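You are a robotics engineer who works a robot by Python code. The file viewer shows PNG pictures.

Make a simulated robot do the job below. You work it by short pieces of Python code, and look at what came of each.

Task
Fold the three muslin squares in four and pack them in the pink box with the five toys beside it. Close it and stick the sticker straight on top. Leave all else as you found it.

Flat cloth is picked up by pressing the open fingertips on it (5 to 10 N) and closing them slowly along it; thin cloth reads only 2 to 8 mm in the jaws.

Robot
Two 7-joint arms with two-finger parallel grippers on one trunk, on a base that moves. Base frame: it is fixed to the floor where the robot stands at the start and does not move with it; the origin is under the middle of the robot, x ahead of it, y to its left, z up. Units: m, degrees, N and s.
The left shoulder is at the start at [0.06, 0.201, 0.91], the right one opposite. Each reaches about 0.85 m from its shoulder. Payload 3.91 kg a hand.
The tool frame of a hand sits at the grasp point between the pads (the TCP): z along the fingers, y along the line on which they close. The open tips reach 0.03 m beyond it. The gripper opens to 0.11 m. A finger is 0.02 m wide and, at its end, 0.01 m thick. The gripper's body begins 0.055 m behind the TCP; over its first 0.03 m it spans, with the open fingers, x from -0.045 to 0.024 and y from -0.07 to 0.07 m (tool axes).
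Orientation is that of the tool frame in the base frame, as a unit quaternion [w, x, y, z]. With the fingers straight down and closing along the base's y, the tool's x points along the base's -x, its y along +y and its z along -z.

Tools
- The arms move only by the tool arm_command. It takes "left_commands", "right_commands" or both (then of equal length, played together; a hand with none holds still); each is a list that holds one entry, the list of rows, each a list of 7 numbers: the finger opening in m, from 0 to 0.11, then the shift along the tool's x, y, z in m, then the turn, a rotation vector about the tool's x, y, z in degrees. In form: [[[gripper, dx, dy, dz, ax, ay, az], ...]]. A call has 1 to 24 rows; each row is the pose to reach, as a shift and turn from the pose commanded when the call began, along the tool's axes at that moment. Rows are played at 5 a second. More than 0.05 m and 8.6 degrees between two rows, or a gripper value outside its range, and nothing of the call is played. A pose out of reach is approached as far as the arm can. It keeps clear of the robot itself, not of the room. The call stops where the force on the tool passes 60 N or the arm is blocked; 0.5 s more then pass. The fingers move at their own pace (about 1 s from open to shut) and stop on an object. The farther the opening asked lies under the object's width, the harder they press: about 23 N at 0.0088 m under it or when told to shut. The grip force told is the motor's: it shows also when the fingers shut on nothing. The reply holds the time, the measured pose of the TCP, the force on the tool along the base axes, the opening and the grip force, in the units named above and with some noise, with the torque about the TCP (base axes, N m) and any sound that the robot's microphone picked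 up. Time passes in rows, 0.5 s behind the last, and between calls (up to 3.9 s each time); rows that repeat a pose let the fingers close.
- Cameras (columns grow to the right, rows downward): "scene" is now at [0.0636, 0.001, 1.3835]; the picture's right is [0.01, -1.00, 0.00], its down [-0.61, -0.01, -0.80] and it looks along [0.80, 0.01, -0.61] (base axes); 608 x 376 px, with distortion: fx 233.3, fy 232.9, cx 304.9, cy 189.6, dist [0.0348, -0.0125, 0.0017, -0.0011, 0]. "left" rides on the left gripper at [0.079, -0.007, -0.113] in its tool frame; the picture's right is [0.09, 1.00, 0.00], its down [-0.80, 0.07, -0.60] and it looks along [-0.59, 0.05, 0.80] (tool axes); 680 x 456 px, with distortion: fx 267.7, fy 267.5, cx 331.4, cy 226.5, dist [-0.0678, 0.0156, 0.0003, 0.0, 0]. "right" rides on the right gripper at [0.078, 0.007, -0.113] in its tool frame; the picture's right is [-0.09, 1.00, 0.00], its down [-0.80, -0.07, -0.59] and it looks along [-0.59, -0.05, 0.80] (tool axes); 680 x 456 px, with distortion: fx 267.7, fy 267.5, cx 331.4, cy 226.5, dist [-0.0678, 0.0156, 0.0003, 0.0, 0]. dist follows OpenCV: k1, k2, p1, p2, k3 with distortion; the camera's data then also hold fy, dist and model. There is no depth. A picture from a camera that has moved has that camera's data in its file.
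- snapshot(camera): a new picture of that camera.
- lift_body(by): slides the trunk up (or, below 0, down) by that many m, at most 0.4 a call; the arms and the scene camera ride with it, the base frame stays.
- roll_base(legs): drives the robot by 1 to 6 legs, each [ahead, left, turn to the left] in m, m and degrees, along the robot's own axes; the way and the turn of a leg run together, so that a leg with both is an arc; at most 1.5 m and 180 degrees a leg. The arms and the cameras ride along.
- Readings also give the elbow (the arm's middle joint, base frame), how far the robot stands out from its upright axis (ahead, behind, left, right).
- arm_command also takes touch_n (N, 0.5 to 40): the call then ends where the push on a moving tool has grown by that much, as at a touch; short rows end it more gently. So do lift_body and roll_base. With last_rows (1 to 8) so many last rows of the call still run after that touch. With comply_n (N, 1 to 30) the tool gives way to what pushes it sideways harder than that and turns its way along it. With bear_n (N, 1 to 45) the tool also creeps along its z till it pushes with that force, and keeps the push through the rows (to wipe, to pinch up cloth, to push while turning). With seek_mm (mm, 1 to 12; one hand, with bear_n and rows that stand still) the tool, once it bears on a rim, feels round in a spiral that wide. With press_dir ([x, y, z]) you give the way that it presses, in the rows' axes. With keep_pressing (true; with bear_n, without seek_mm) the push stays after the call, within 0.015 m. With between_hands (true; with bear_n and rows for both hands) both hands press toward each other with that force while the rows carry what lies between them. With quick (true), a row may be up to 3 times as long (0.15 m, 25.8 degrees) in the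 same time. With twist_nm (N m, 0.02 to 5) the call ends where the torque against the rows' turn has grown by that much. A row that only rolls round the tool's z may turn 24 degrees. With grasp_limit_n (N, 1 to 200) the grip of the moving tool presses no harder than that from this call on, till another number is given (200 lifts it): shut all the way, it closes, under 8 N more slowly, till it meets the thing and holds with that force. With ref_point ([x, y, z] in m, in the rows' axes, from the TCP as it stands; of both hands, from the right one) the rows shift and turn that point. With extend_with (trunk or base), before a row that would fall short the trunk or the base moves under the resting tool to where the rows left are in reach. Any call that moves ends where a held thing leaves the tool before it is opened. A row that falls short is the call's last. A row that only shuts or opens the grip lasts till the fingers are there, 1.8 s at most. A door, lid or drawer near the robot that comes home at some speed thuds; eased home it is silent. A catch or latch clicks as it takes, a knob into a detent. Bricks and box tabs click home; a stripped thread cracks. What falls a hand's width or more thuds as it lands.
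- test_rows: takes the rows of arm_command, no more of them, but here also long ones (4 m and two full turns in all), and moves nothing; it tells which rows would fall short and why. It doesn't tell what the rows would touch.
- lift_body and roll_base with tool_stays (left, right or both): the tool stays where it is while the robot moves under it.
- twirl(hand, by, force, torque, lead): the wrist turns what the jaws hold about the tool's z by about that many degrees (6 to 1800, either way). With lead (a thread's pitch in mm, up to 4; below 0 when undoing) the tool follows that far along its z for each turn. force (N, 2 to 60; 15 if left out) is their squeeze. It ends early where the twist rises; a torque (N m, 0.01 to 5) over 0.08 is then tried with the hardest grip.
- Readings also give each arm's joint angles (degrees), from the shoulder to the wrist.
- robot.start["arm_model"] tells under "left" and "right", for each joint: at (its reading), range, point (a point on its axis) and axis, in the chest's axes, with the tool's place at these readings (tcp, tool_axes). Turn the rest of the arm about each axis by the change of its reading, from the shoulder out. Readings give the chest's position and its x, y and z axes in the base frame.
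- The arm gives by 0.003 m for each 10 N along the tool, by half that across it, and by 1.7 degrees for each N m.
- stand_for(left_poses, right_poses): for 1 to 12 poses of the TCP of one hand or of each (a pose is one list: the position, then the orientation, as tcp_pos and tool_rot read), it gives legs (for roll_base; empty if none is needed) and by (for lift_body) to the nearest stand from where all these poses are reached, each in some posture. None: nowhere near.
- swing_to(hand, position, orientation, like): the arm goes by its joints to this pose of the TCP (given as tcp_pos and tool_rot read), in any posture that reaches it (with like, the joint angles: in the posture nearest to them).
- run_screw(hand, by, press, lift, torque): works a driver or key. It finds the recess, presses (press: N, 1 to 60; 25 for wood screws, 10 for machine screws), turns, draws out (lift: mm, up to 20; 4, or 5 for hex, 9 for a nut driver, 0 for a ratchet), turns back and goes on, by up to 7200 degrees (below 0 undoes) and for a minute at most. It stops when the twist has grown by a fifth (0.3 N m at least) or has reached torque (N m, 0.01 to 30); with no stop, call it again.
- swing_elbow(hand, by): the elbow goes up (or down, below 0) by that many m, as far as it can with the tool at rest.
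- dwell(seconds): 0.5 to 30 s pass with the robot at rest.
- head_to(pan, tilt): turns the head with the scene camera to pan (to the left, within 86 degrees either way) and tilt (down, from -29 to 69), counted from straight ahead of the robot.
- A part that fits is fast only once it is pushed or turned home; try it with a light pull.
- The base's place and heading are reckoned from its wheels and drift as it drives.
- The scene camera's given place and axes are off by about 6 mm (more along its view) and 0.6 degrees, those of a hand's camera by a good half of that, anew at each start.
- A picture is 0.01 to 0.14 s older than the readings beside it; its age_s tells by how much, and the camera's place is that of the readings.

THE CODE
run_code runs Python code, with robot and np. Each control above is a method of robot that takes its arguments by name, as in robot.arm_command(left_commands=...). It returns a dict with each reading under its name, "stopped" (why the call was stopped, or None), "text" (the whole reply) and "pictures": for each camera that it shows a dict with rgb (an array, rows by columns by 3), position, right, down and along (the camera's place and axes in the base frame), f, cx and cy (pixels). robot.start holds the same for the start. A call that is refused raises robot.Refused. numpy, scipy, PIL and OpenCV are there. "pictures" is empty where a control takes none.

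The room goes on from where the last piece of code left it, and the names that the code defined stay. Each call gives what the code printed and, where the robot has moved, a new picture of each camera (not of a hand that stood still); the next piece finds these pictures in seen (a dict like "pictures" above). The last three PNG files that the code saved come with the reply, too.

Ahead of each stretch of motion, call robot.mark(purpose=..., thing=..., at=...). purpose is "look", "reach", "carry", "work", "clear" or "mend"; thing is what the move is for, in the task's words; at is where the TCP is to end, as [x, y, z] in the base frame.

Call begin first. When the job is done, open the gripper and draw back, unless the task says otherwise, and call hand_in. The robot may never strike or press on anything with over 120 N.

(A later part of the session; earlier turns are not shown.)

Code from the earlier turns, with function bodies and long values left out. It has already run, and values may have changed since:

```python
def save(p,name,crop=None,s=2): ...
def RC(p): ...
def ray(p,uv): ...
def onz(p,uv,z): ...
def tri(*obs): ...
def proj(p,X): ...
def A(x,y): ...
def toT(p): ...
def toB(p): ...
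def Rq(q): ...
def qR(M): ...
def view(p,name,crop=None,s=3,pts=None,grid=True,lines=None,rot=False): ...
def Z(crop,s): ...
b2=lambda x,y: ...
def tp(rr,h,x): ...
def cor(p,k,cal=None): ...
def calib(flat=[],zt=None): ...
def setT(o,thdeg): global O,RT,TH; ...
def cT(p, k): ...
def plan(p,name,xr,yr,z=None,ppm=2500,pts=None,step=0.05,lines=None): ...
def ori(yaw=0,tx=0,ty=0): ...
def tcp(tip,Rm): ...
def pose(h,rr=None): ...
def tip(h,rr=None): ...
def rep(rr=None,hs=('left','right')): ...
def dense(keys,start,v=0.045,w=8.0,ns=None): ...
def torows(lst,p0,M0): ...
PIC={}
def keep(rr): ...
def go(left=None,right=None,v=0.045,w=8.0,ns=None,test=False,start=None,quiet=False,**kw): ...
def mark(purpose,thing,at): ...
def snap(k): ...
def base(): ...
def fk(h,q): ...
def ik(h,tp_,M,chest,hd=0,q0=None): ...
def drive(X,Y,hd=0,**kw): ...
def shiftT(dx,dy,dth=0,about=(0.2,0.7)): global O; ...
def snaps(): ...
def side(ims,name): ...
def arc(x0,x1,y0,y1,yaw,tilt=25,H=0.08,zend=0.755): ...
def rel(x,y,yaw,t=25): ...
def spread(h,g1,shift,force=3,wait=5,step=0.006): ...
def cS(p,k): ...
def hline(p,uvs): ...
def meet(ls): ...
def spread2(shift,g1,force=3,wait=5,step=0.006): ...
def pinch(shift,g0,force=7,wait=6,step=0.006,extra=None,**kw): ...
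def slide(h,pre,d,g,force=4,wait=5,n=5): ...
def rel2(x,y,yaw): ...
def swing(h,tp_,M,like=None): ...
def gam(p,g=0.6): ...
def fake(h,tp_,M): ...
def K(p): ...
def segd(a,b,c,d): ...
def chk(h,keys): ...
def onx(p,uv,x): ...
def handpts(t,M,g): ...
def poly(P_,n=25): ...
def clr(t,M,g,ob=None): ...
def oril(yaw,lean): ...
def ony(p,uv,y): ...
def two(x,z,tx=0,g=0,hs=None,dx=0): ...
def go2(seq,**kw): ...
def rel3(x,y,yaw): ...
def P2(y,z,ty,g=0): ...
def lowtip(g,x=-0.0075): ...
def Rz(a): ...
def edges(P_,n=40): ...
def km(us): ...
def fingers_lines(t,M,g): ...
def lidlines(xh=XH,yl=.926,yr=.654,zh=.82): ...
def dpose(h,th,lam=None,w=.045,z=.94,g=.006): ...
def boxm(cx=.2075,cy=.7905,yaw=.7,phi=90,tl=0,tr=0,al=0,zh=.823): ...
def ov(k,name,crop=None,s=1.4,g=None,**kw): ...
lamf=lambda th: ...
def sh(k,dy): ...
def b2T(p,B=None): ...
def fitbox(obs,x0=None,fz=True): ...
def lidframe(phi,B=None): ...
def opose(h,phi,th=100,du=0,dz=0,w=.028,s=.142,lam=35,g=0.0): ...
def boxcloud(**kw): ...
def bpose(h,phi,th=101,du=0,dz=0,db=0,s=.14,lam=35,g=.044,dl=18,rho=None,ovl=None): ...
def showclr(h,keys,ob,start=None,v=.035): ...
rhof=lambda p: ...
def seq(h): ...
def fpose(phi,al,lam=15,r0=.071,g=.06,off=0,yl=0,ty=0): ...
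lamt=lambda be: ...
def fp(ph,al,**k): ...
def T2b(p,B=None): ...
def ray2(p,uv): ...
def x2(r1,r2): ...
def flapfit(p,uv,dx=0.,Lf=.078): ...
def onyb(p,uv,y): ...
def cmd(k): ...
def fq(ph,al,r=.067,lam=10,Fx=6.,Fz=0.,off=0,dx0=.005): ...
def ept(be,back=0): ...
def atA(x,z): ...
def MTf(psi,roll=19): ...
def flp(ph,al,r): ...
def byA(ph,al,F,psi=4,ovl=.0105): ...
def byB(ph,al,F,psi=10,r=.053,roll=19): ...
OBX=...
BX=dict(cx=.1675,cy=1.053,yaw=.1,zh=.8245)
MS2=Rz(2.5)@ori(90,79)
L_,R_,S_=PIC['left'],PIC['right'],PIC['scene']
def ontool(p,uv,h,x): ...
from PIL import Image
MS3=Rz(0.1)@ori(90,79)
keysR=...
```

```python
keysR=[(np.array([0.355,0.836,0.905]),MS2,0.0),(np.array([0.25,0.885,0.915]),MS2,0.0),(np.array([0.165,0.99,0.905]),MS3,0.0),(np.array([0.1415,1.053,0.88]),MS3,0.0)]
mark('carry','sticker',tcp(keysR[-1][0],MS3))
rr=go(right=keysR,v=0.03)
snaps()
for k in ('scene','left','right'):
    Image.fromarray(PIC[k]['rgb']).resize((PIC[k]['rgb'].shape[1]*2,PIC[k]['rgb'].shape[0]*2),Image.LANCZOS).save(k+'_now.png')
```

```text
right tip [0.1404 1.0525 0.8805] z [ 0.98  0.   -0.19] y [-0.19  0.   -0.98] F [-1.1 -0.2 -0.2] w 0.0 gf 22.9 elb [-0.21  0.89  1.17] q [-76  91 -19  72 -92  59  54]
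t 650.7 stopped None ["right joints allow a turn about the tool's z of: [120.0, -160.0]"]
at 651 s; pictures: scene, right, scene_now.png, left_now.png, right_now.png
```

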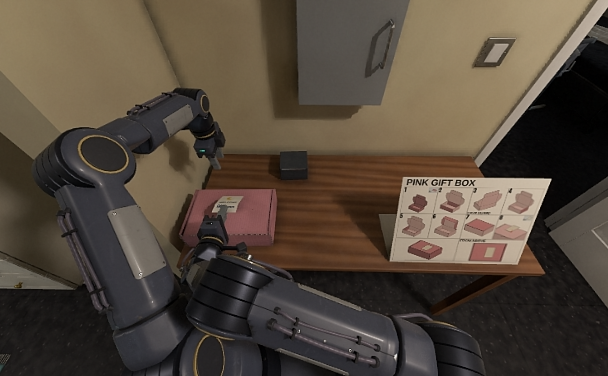

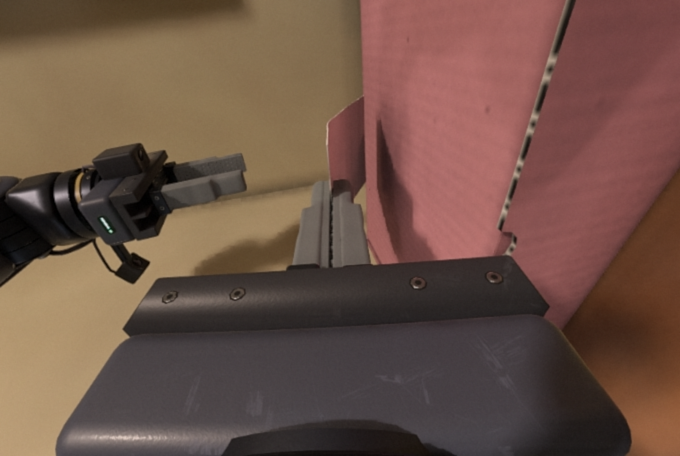

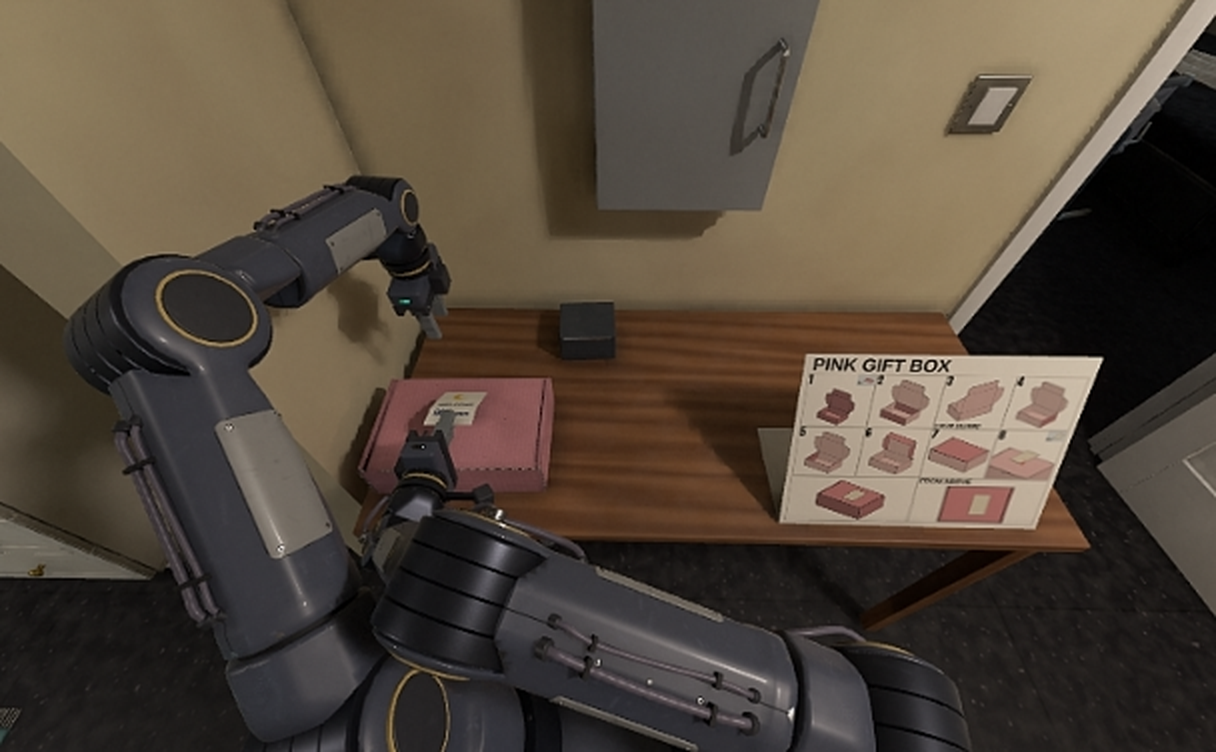

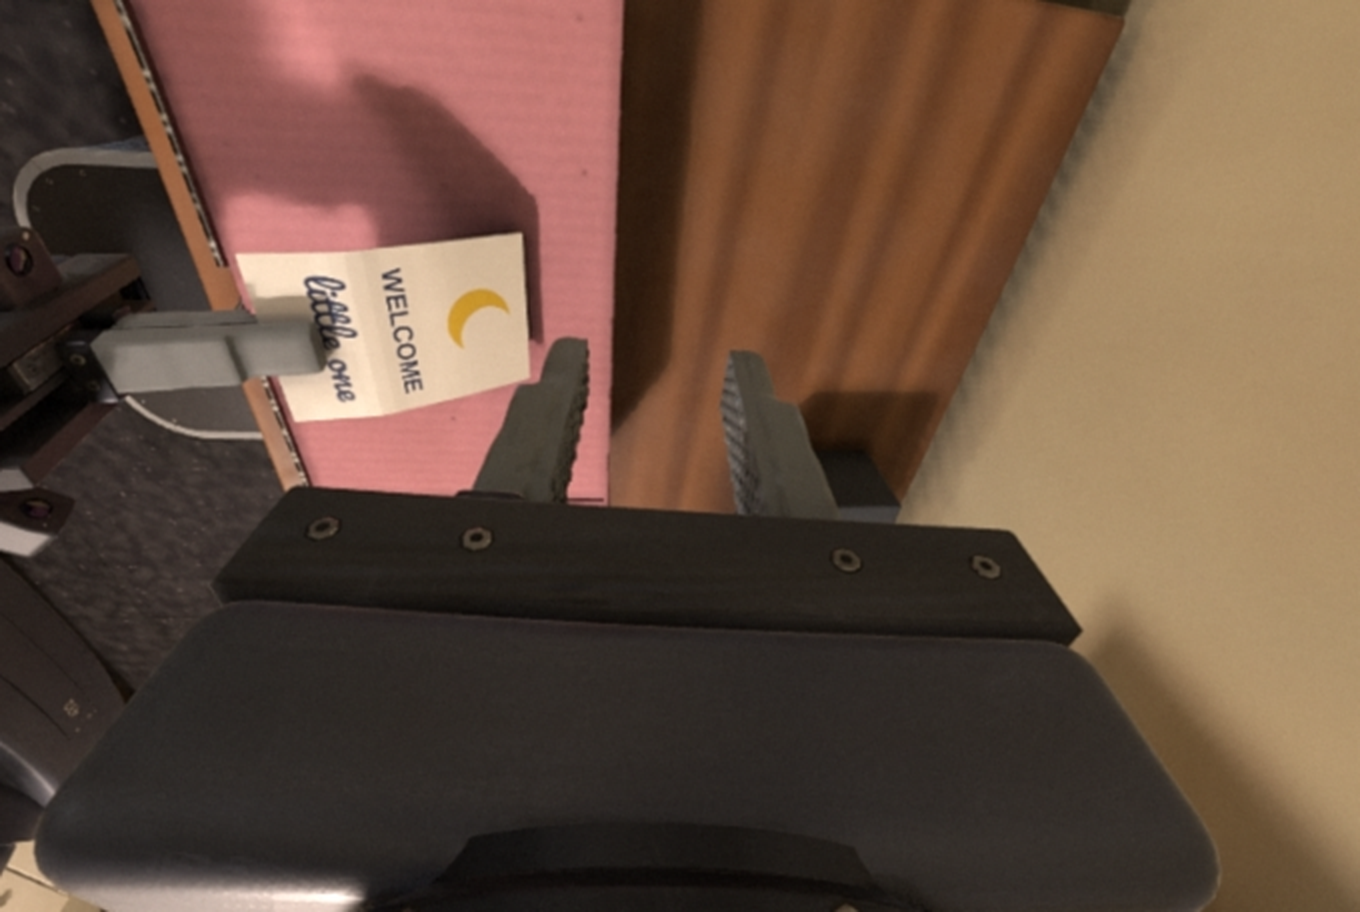

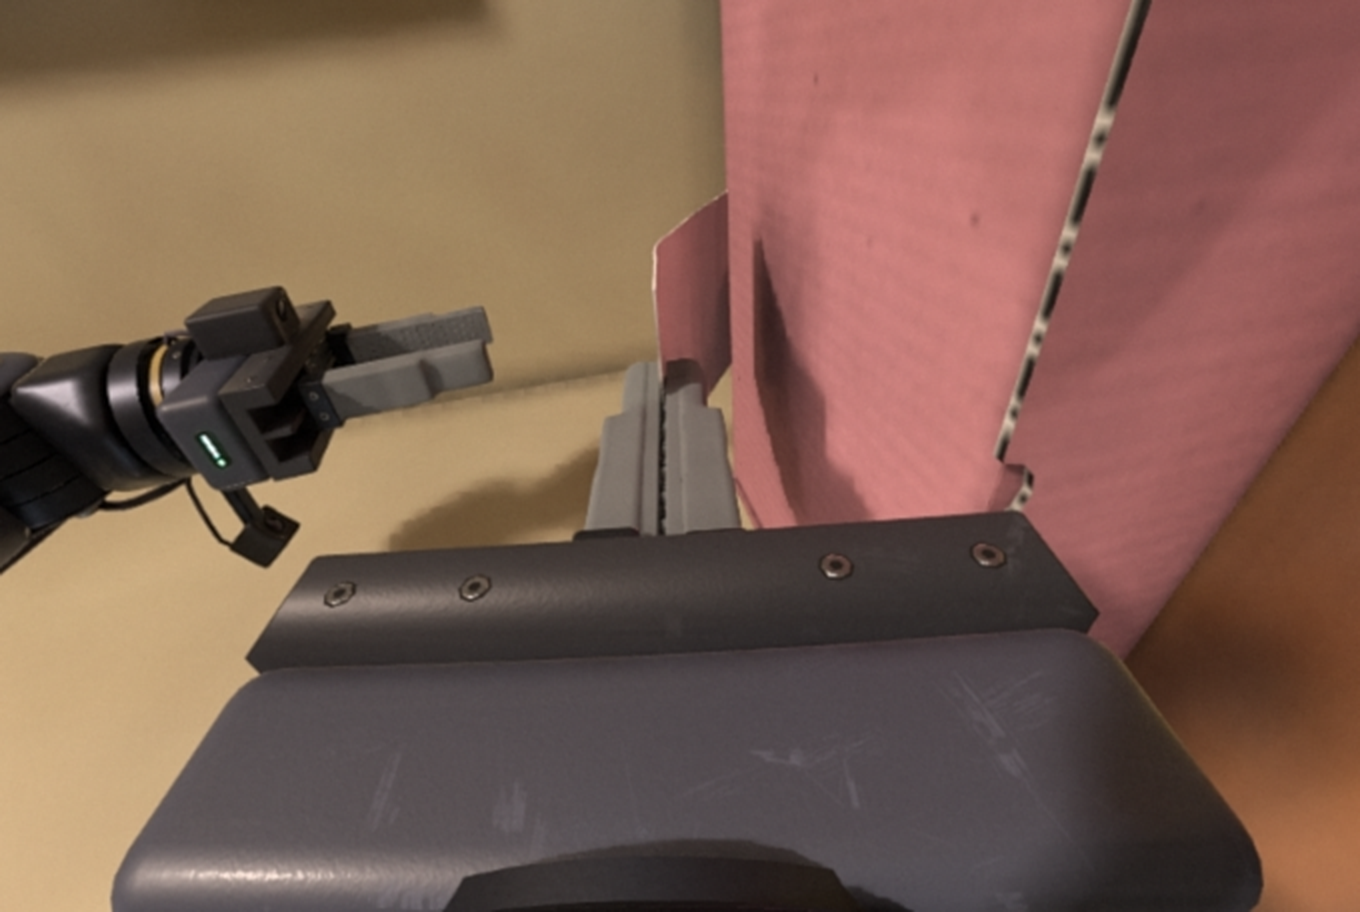

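```python
view(PIC['left'],'l.png',crop=(100,90,320,240),s=6)
view(PIC['right'],'r.png',crop=(290,70,410,230),s=6)
view(PIC['scene'],'s.png',crop=(170,175,290,255),s=10)
```

```text
at 651 s; pictures: l.png, r.png, s.png
```

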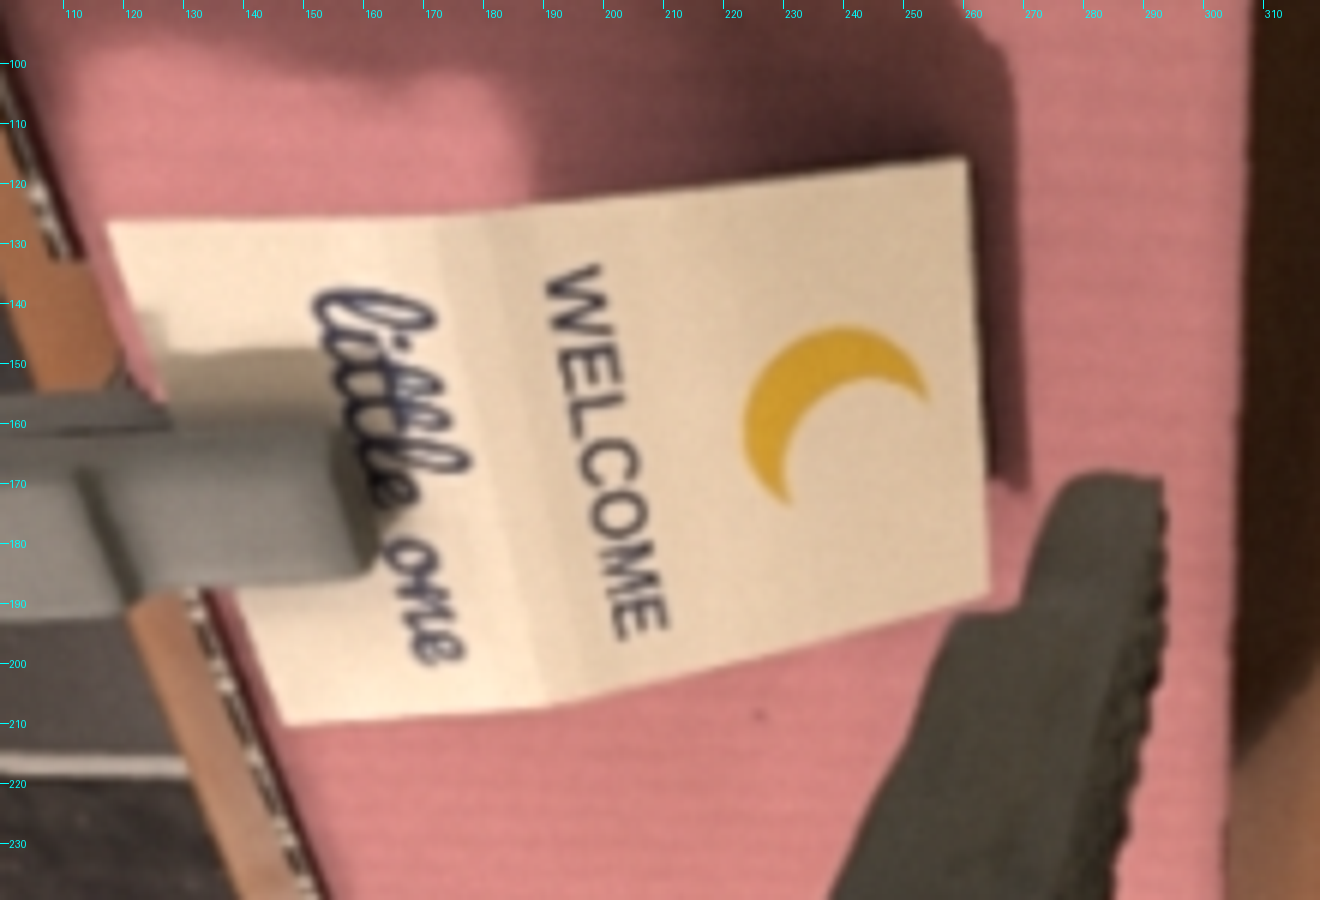

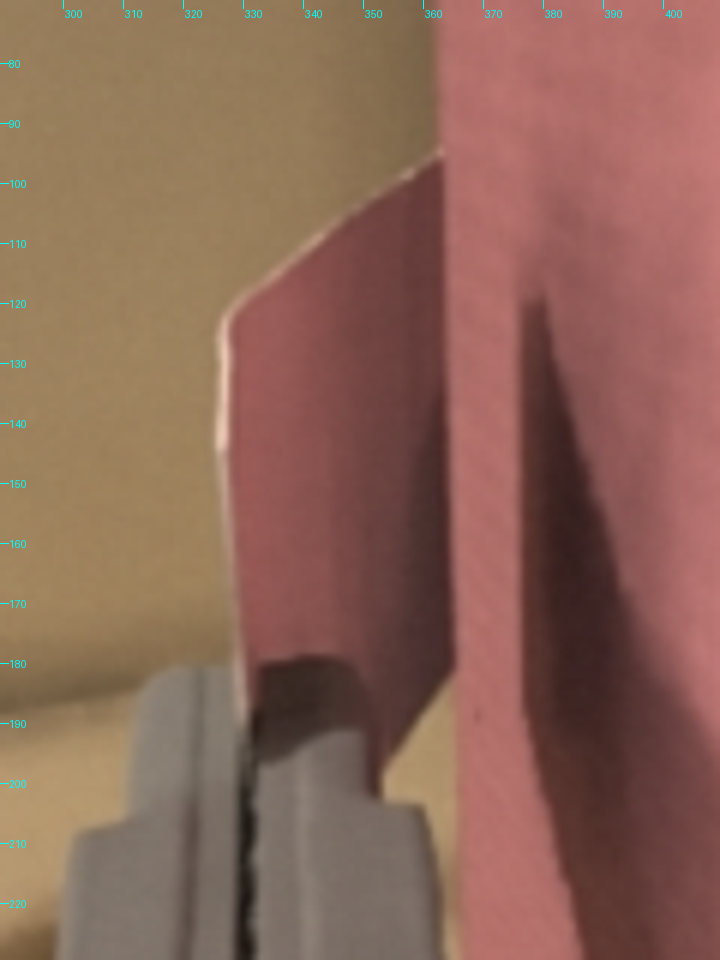

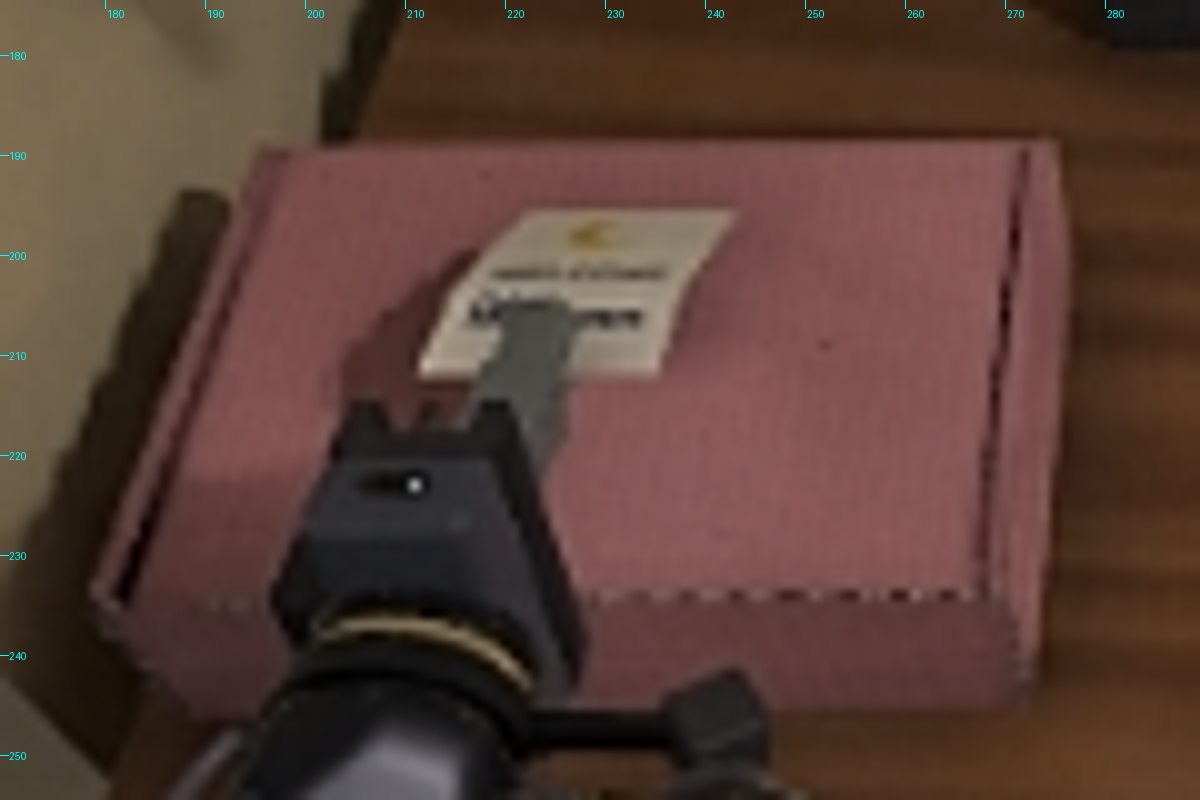

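```python
L,Rr,S=PIC['left'],PIC['right'],PIC['scene']
C={'far-left':[(L,(260.6,115.6)),(S,(222.0,195.4))],
   'far-right':[(L,(264.4,188.5)),(S,(243.6,195.4)),(Rr,(363.5,94.5))],
   'near-left':[(L,(117.0,126.2)),(S,(211.0,212.2))],
   'near-right':[(L,(147.0,210.4)),(S,(235.6,212.2))]}
for k,o in C.items():
    print(k,tri(*o))
# on pad plane
M=pose('right')[1]; t=tip('right')
def onplane(p,uv,p0,n):
    a=p['position']; b=onz(p,uv,a[2]-.1); return a+(b-a)*((p0-a)@n)/((b-a)@n)
for k in ('near-left','near-right'):
    q=onplane(L,C[k][0][1],t,M[:,1]); print(k,q.round(4),((q-t)@M).round(4))
for z in (0.836,0.84,0.844):
    a=onz(L,C['far-left'][0][1],z); b=onz(L,C['far-right'][0][1],z); print(z,a.round(4),b.round(4),np.linalg.norm(a-b).round(4),np.degrees(np.arctan2(-(a-b)[0],(a-b)[1])).round(2))
# hinge edge subpixel in the left picture
g=L['rgb'].astype(float)[...,0]
P=[]
for v in range(5,245,12):
    row=g[v-2:v+3,295:320].mean(0); d=-np.diff(row); i=d.argmax(); w=np.clip(d[max(i-2,0):i+3],0,None); u=295+(np.arange(max(i-2,0),max(i-2,0)+len(w))+.5)@w/w.sum()
    P.append(onz(L,(u,v),0.825))
P=np.array(P); c=np.polyfit(P[:,1],P[:,0],1); print('hinge',P[[0,-1]].round(4),'yaw',-np.degrees(np.arctan(c[0])))
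for uv in [(195.3,189),(275.3,188.3),(178.6,233.5),(273.6,234.5)]: print(uv,onz(S,uv,0.8245).round(4))
plan(L,'pl.png',(0.04,0.30),(0.88,1.24),z=0.8235,ppm=3000)
```

```text
far-left (array([0.2206, 1.0895, 0.8402]), [0.0001, 0.0001])
far-right (array([0.2205, 1.0134, 0.8376]), [0.0009, 0.0018, 0.0018])
near-left (array([0.119 , 1.0892, 0.8838]), [0.0005, 0.0005])
near-right (array([0.1185, 1.0119, 0.883 ]), [0.0006, 0.0006])
near-left [0.1198 1.0891 0.8847] [-0.0367  0.     -0.0209]
near-right [0.1191 1.0134 0.8844] [ 0.039  -0.     -0.0217]
0.836 [0.2201 1.0883 0.836 ] [0.2194 1.012  0.836 ] 0.0763 -0.49
0.84 [0.2207 1.0893 0.84  ] [0.22   1.0142 0.84  ] 0.0751 -0.49
0.844 [0.2212 1.0904 0.844 ] [0.2206 1.0164 0.844 ] 0.074 -0.49
hinge [[0.2628 1.1748 0.825 ]
 [0.2622 0.9428 0.825 ]] yaw 0.06264780051305058
(195.3, 189) [0.2638 1.2036 0.8245]
(275.3, 188.3) [0.2663 0.9019 0.8245]
(178.6, 233.5) [0.0757 1.2016 0.8245]
(273.6, 234.5) [0.0698 0.8916 0.8245]
at 651 s; pictures: pl.png
```

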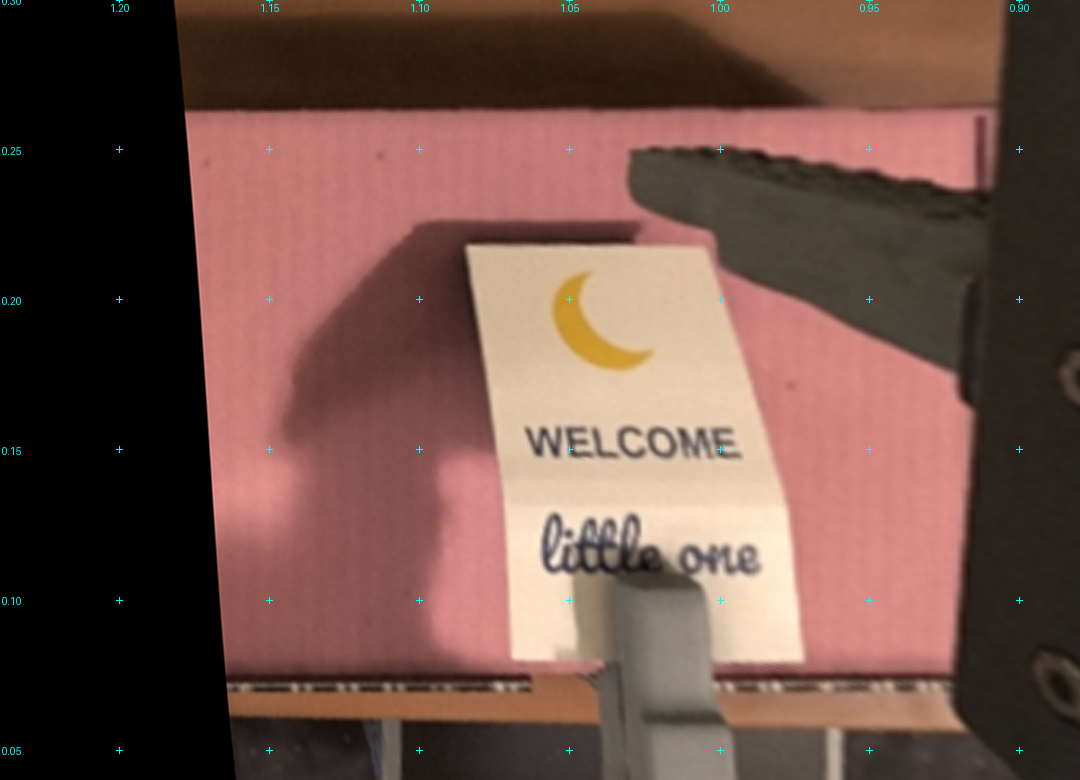

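```python
ML=ori(-90,0); print(ML.round(3))
y=1.0526
keysR=[(np.array([0.1437,y,0.8665]),MS3,0.0),(np.array([0.139,y,0.855]),MS3,0.0),(np.array([0.137,y,0.847]),MS3,0.0)]
keysL=[(np.array([0.243,1.066,0.91]),ori(-90,3),0.018),(np.array([0.22,1.054,0.868]),ori(-90,1),0.0),(np.array([0.212,1.051,0.84]),ML,0.0)]
showclr('right',keysR,OBX,v=0.01)
_=go(left=keysL,right=keysR,ns=[3,3,3],test=True)
mark('carry','sticker',tcp(keysR[-1][0],MS3))
rr=go(left=keysL,right=keysR,ns=[3,3,3])
snaps()
view(PIC['left'],'l.png',crop=(0,0,460,300),s=3)
view(PIC['right'],'r.png',crop=(150,20,480,280),s=4)
view(PIC['scene'],'s.png',crop=(170,165,290,255),s=8)
```

```text
[[-0.  1.  0.]
 [ 1.  0.  0.]
 [ 0.  0. -1.]]
right 5 rows
   box [23, 21, 21, 17, 9]
   card [454, 454, 454, 454, 453]
   Ymax [1100, 1100, 1100, 1100, 1100]
9 rows: every row is in reach
left tip [0.2121 1.0511 0.8398] z [ 0.  0. -1.] y [ 1. -0.  0.] F [-0.  -0.3  0.2] w 0.0 gf 15.4 elb [-0.05  1.18  1.19] q [ 32  56  43  79 -61  69 -62]
right tip [0.138  1.0524 0.8466] z [ 0.98  0.   -0.19] y [-0.19 -0.01 -0.98] F [-1.4  0.1 -0.3] w 0.0 gf 23.1 elb [-0.21  0.9   1.14] q [-76  96 -18  69 -92  60  56]
t 653.6 stopped None ["left joints allow a turn about the tool's z of: [110.0, 0.0]", "right joints allow a turn about the tool's z of: [120.0, 0.0]"]
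at 654 s; pictures: scene, right, left, l.png, r.png, s.png
```

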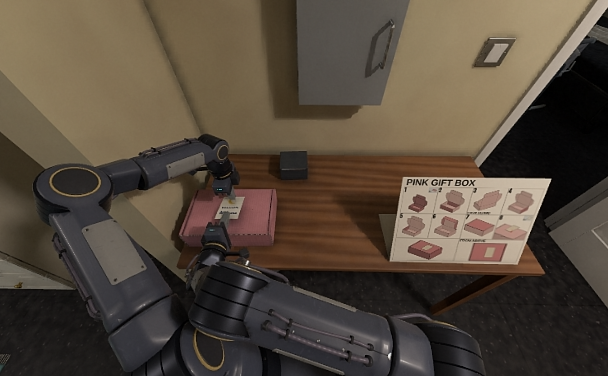

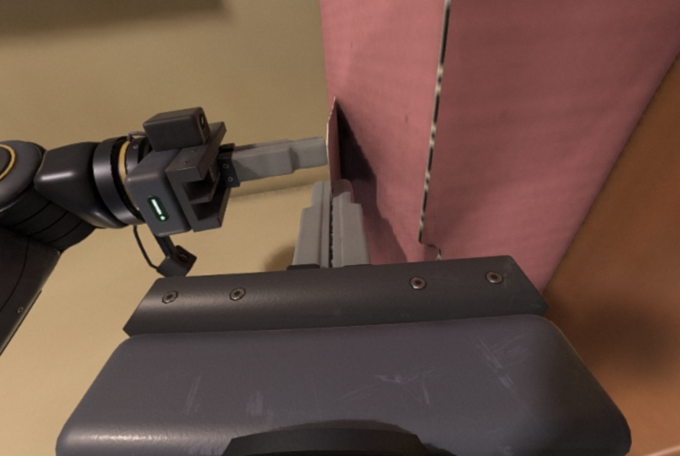

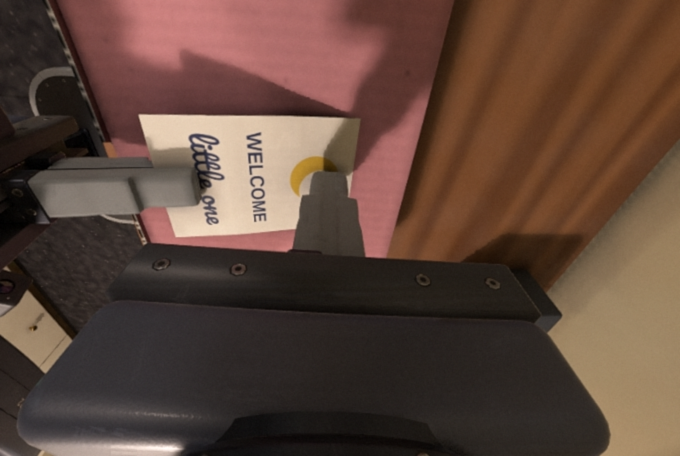

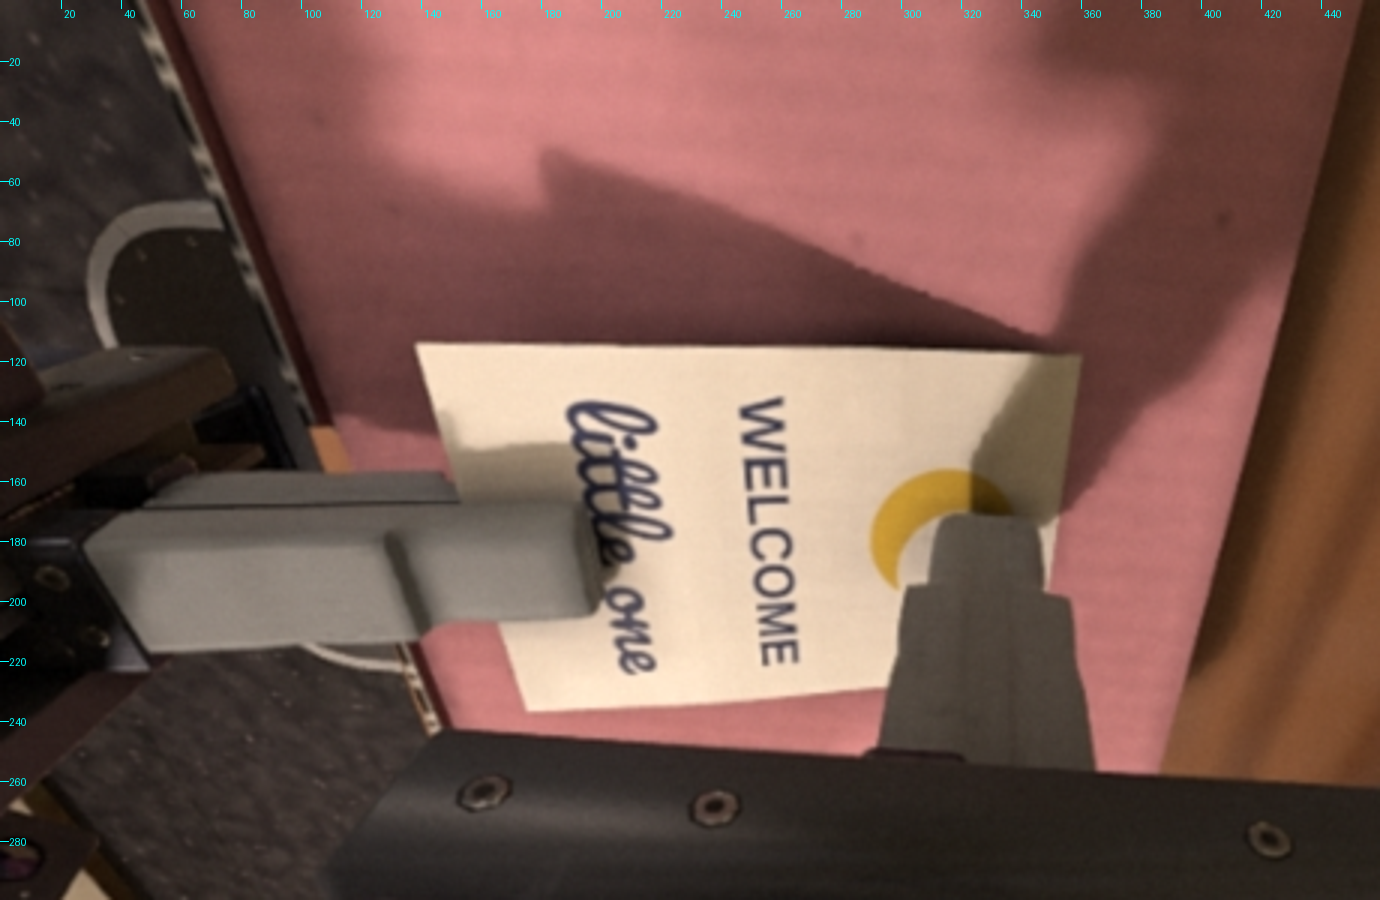

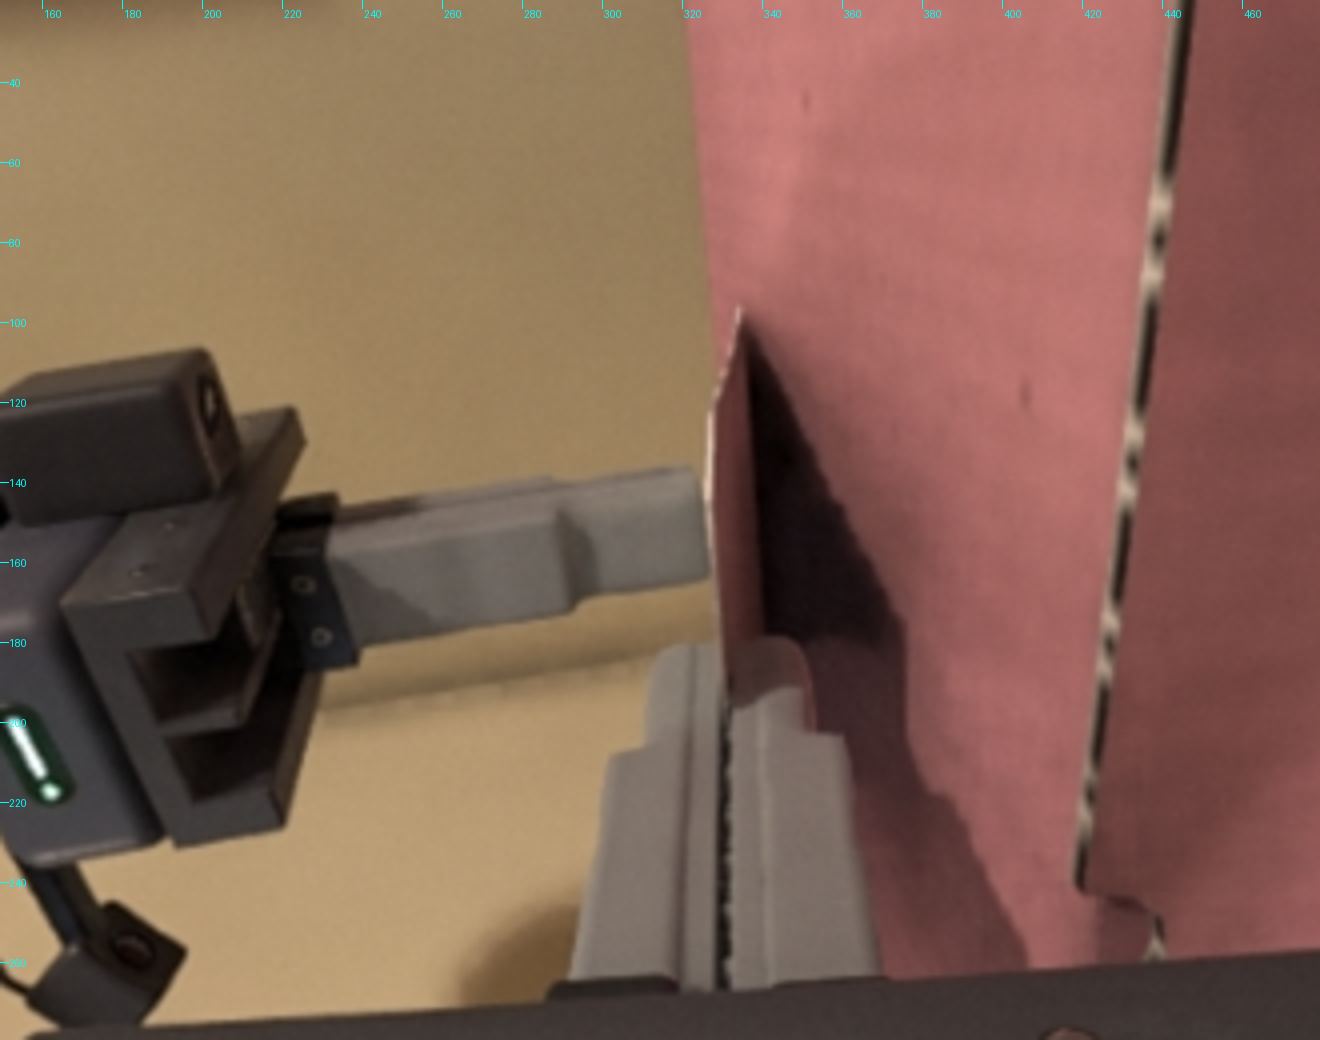

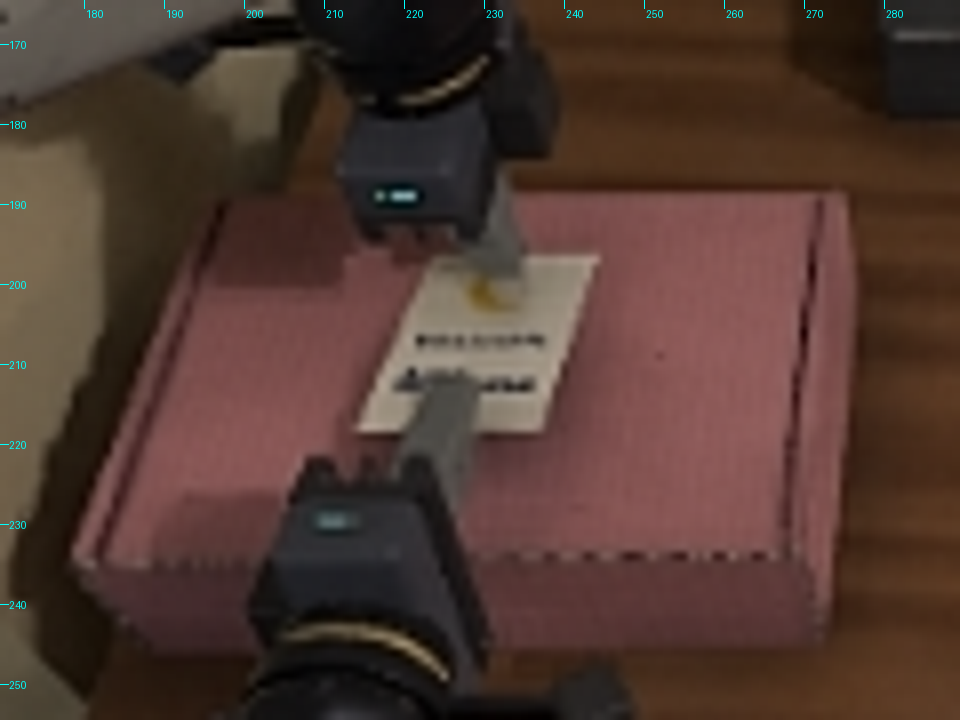

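```python
L,Rr,S=PIC['left'],PIC['right'],PIC['scene']
M=pose('right')[1]; t=tip('right')
fl=onz(L,(360.2,118),0.8248); f2=onz(L,(349.8,190),0.8248)
nl=onplane(L,(138,113.6),t,M[:,1]); nr=onplane(L,(175.2,236.6),t,M[:,1])
print(fl.round(4),f2.round(4),nl.round(4),nr.round(4))
ang=lambda a,b: np.degrees(np.arctan2(-(a-b)[0],(a-b)[1])).round(2)
print('far edge',ang(fl,f2),'near edge',ang(nl,nr),'left side',np.degrees(np.arctan2((fl-nl)[1],(fl-nl)[0])).round(2))
h1=onz(L,(452,2),0.825); h2=onz(L,(387,255),0.825); print('hinge',h1.round(4),h2.round(4),ang(h1,h2))
g1=onz(L,(56,2),0.8245); g2=onz(L,(148,241),0.8245); print('front',g1.round(4),g2.round(4),ang(g1,g2))
plan(L,'pl.png',(0.04,0.30),(0.93,1.2),z=0.8245,ppm=3500)
```

```text
[0.2261 1.0887 0.8248] [0.2261 1.0421 0.8248] [0.1168 1.0895 0.8505] [0.1163 1.0144 0.851 ]
far edge -0.08 near edge -0.34 left side -0.44
hinge [0.2612 1.1455 0.825 ] [0.2631 0.9866 0.825 ] 0.68
front [0.0764 1.1311 0.8245] [0.0751 0.9852 0.8245] -0.53
at 654 s; pictures: pl.png
```

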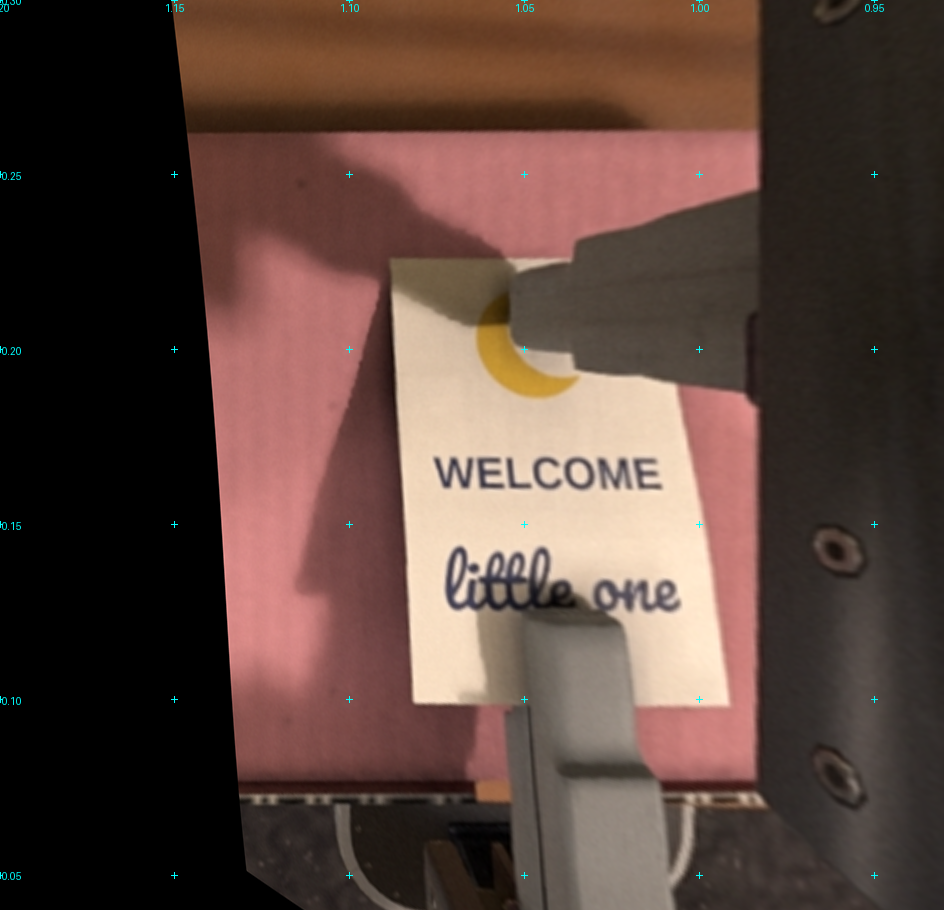

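```python
mark('work','sticker',tcp(np.array([0.212,1.051,0.8245]),ML))
rr=go(left=[(np.array([0.213,1.051,0.837]),ML,0.0),(np.array([0.213,1.051,0.837]),ML,0.0)],ns=[1,8],bear_n=5,keep_pressing=True)
rep()
snaps()
view(PIC['left'],'l.png',crop=(0,0,460,300),s=3)
view(PIC['right'],'r.png',crop=(150,20,480,280),s=4)
```

```text
left tip [0.2125 1.0507 0.8257] z [-0.01 -0.   -1.  ] y [ 1.    0.   -0.01] F [-3.   0.4  5.9] w 0.0 gf 15.8 elb [-0.04  1.18  1.18] q [ 31  58  42  78 -62  68 -62]
t 655.6 stopped None ["left joints allow a turn about the tool's z of: [110.0, -10.0]"]
left tip [0.2125 1.0507 0.8257] z [-0.01 -0.   -1.  ] y [ 1.    0.   -0.01] F [-3.   0.4  5.9] w 0.0 gf 15.8 elb [-0.04  1.18  1.18] q [ 31  58  42  78 -62  68 -62]
right tip [0.1387 1.0522 0.8461] z [ 0.98  0.   -0.19] y [-0.19 -0.   -0.98] F [ 0.8 -0.3 -1.4] w 0.0002 gf 22.8 elb [-0.2   0.9   1.14] q [-76  96 -18  69 -92  60  56]
t 655.6 stopped None ["left joints allow a turn about the tool's z of: [110.0, -10.0]"]
at 656 s; pictures: scene, left, l.png, r.png
```

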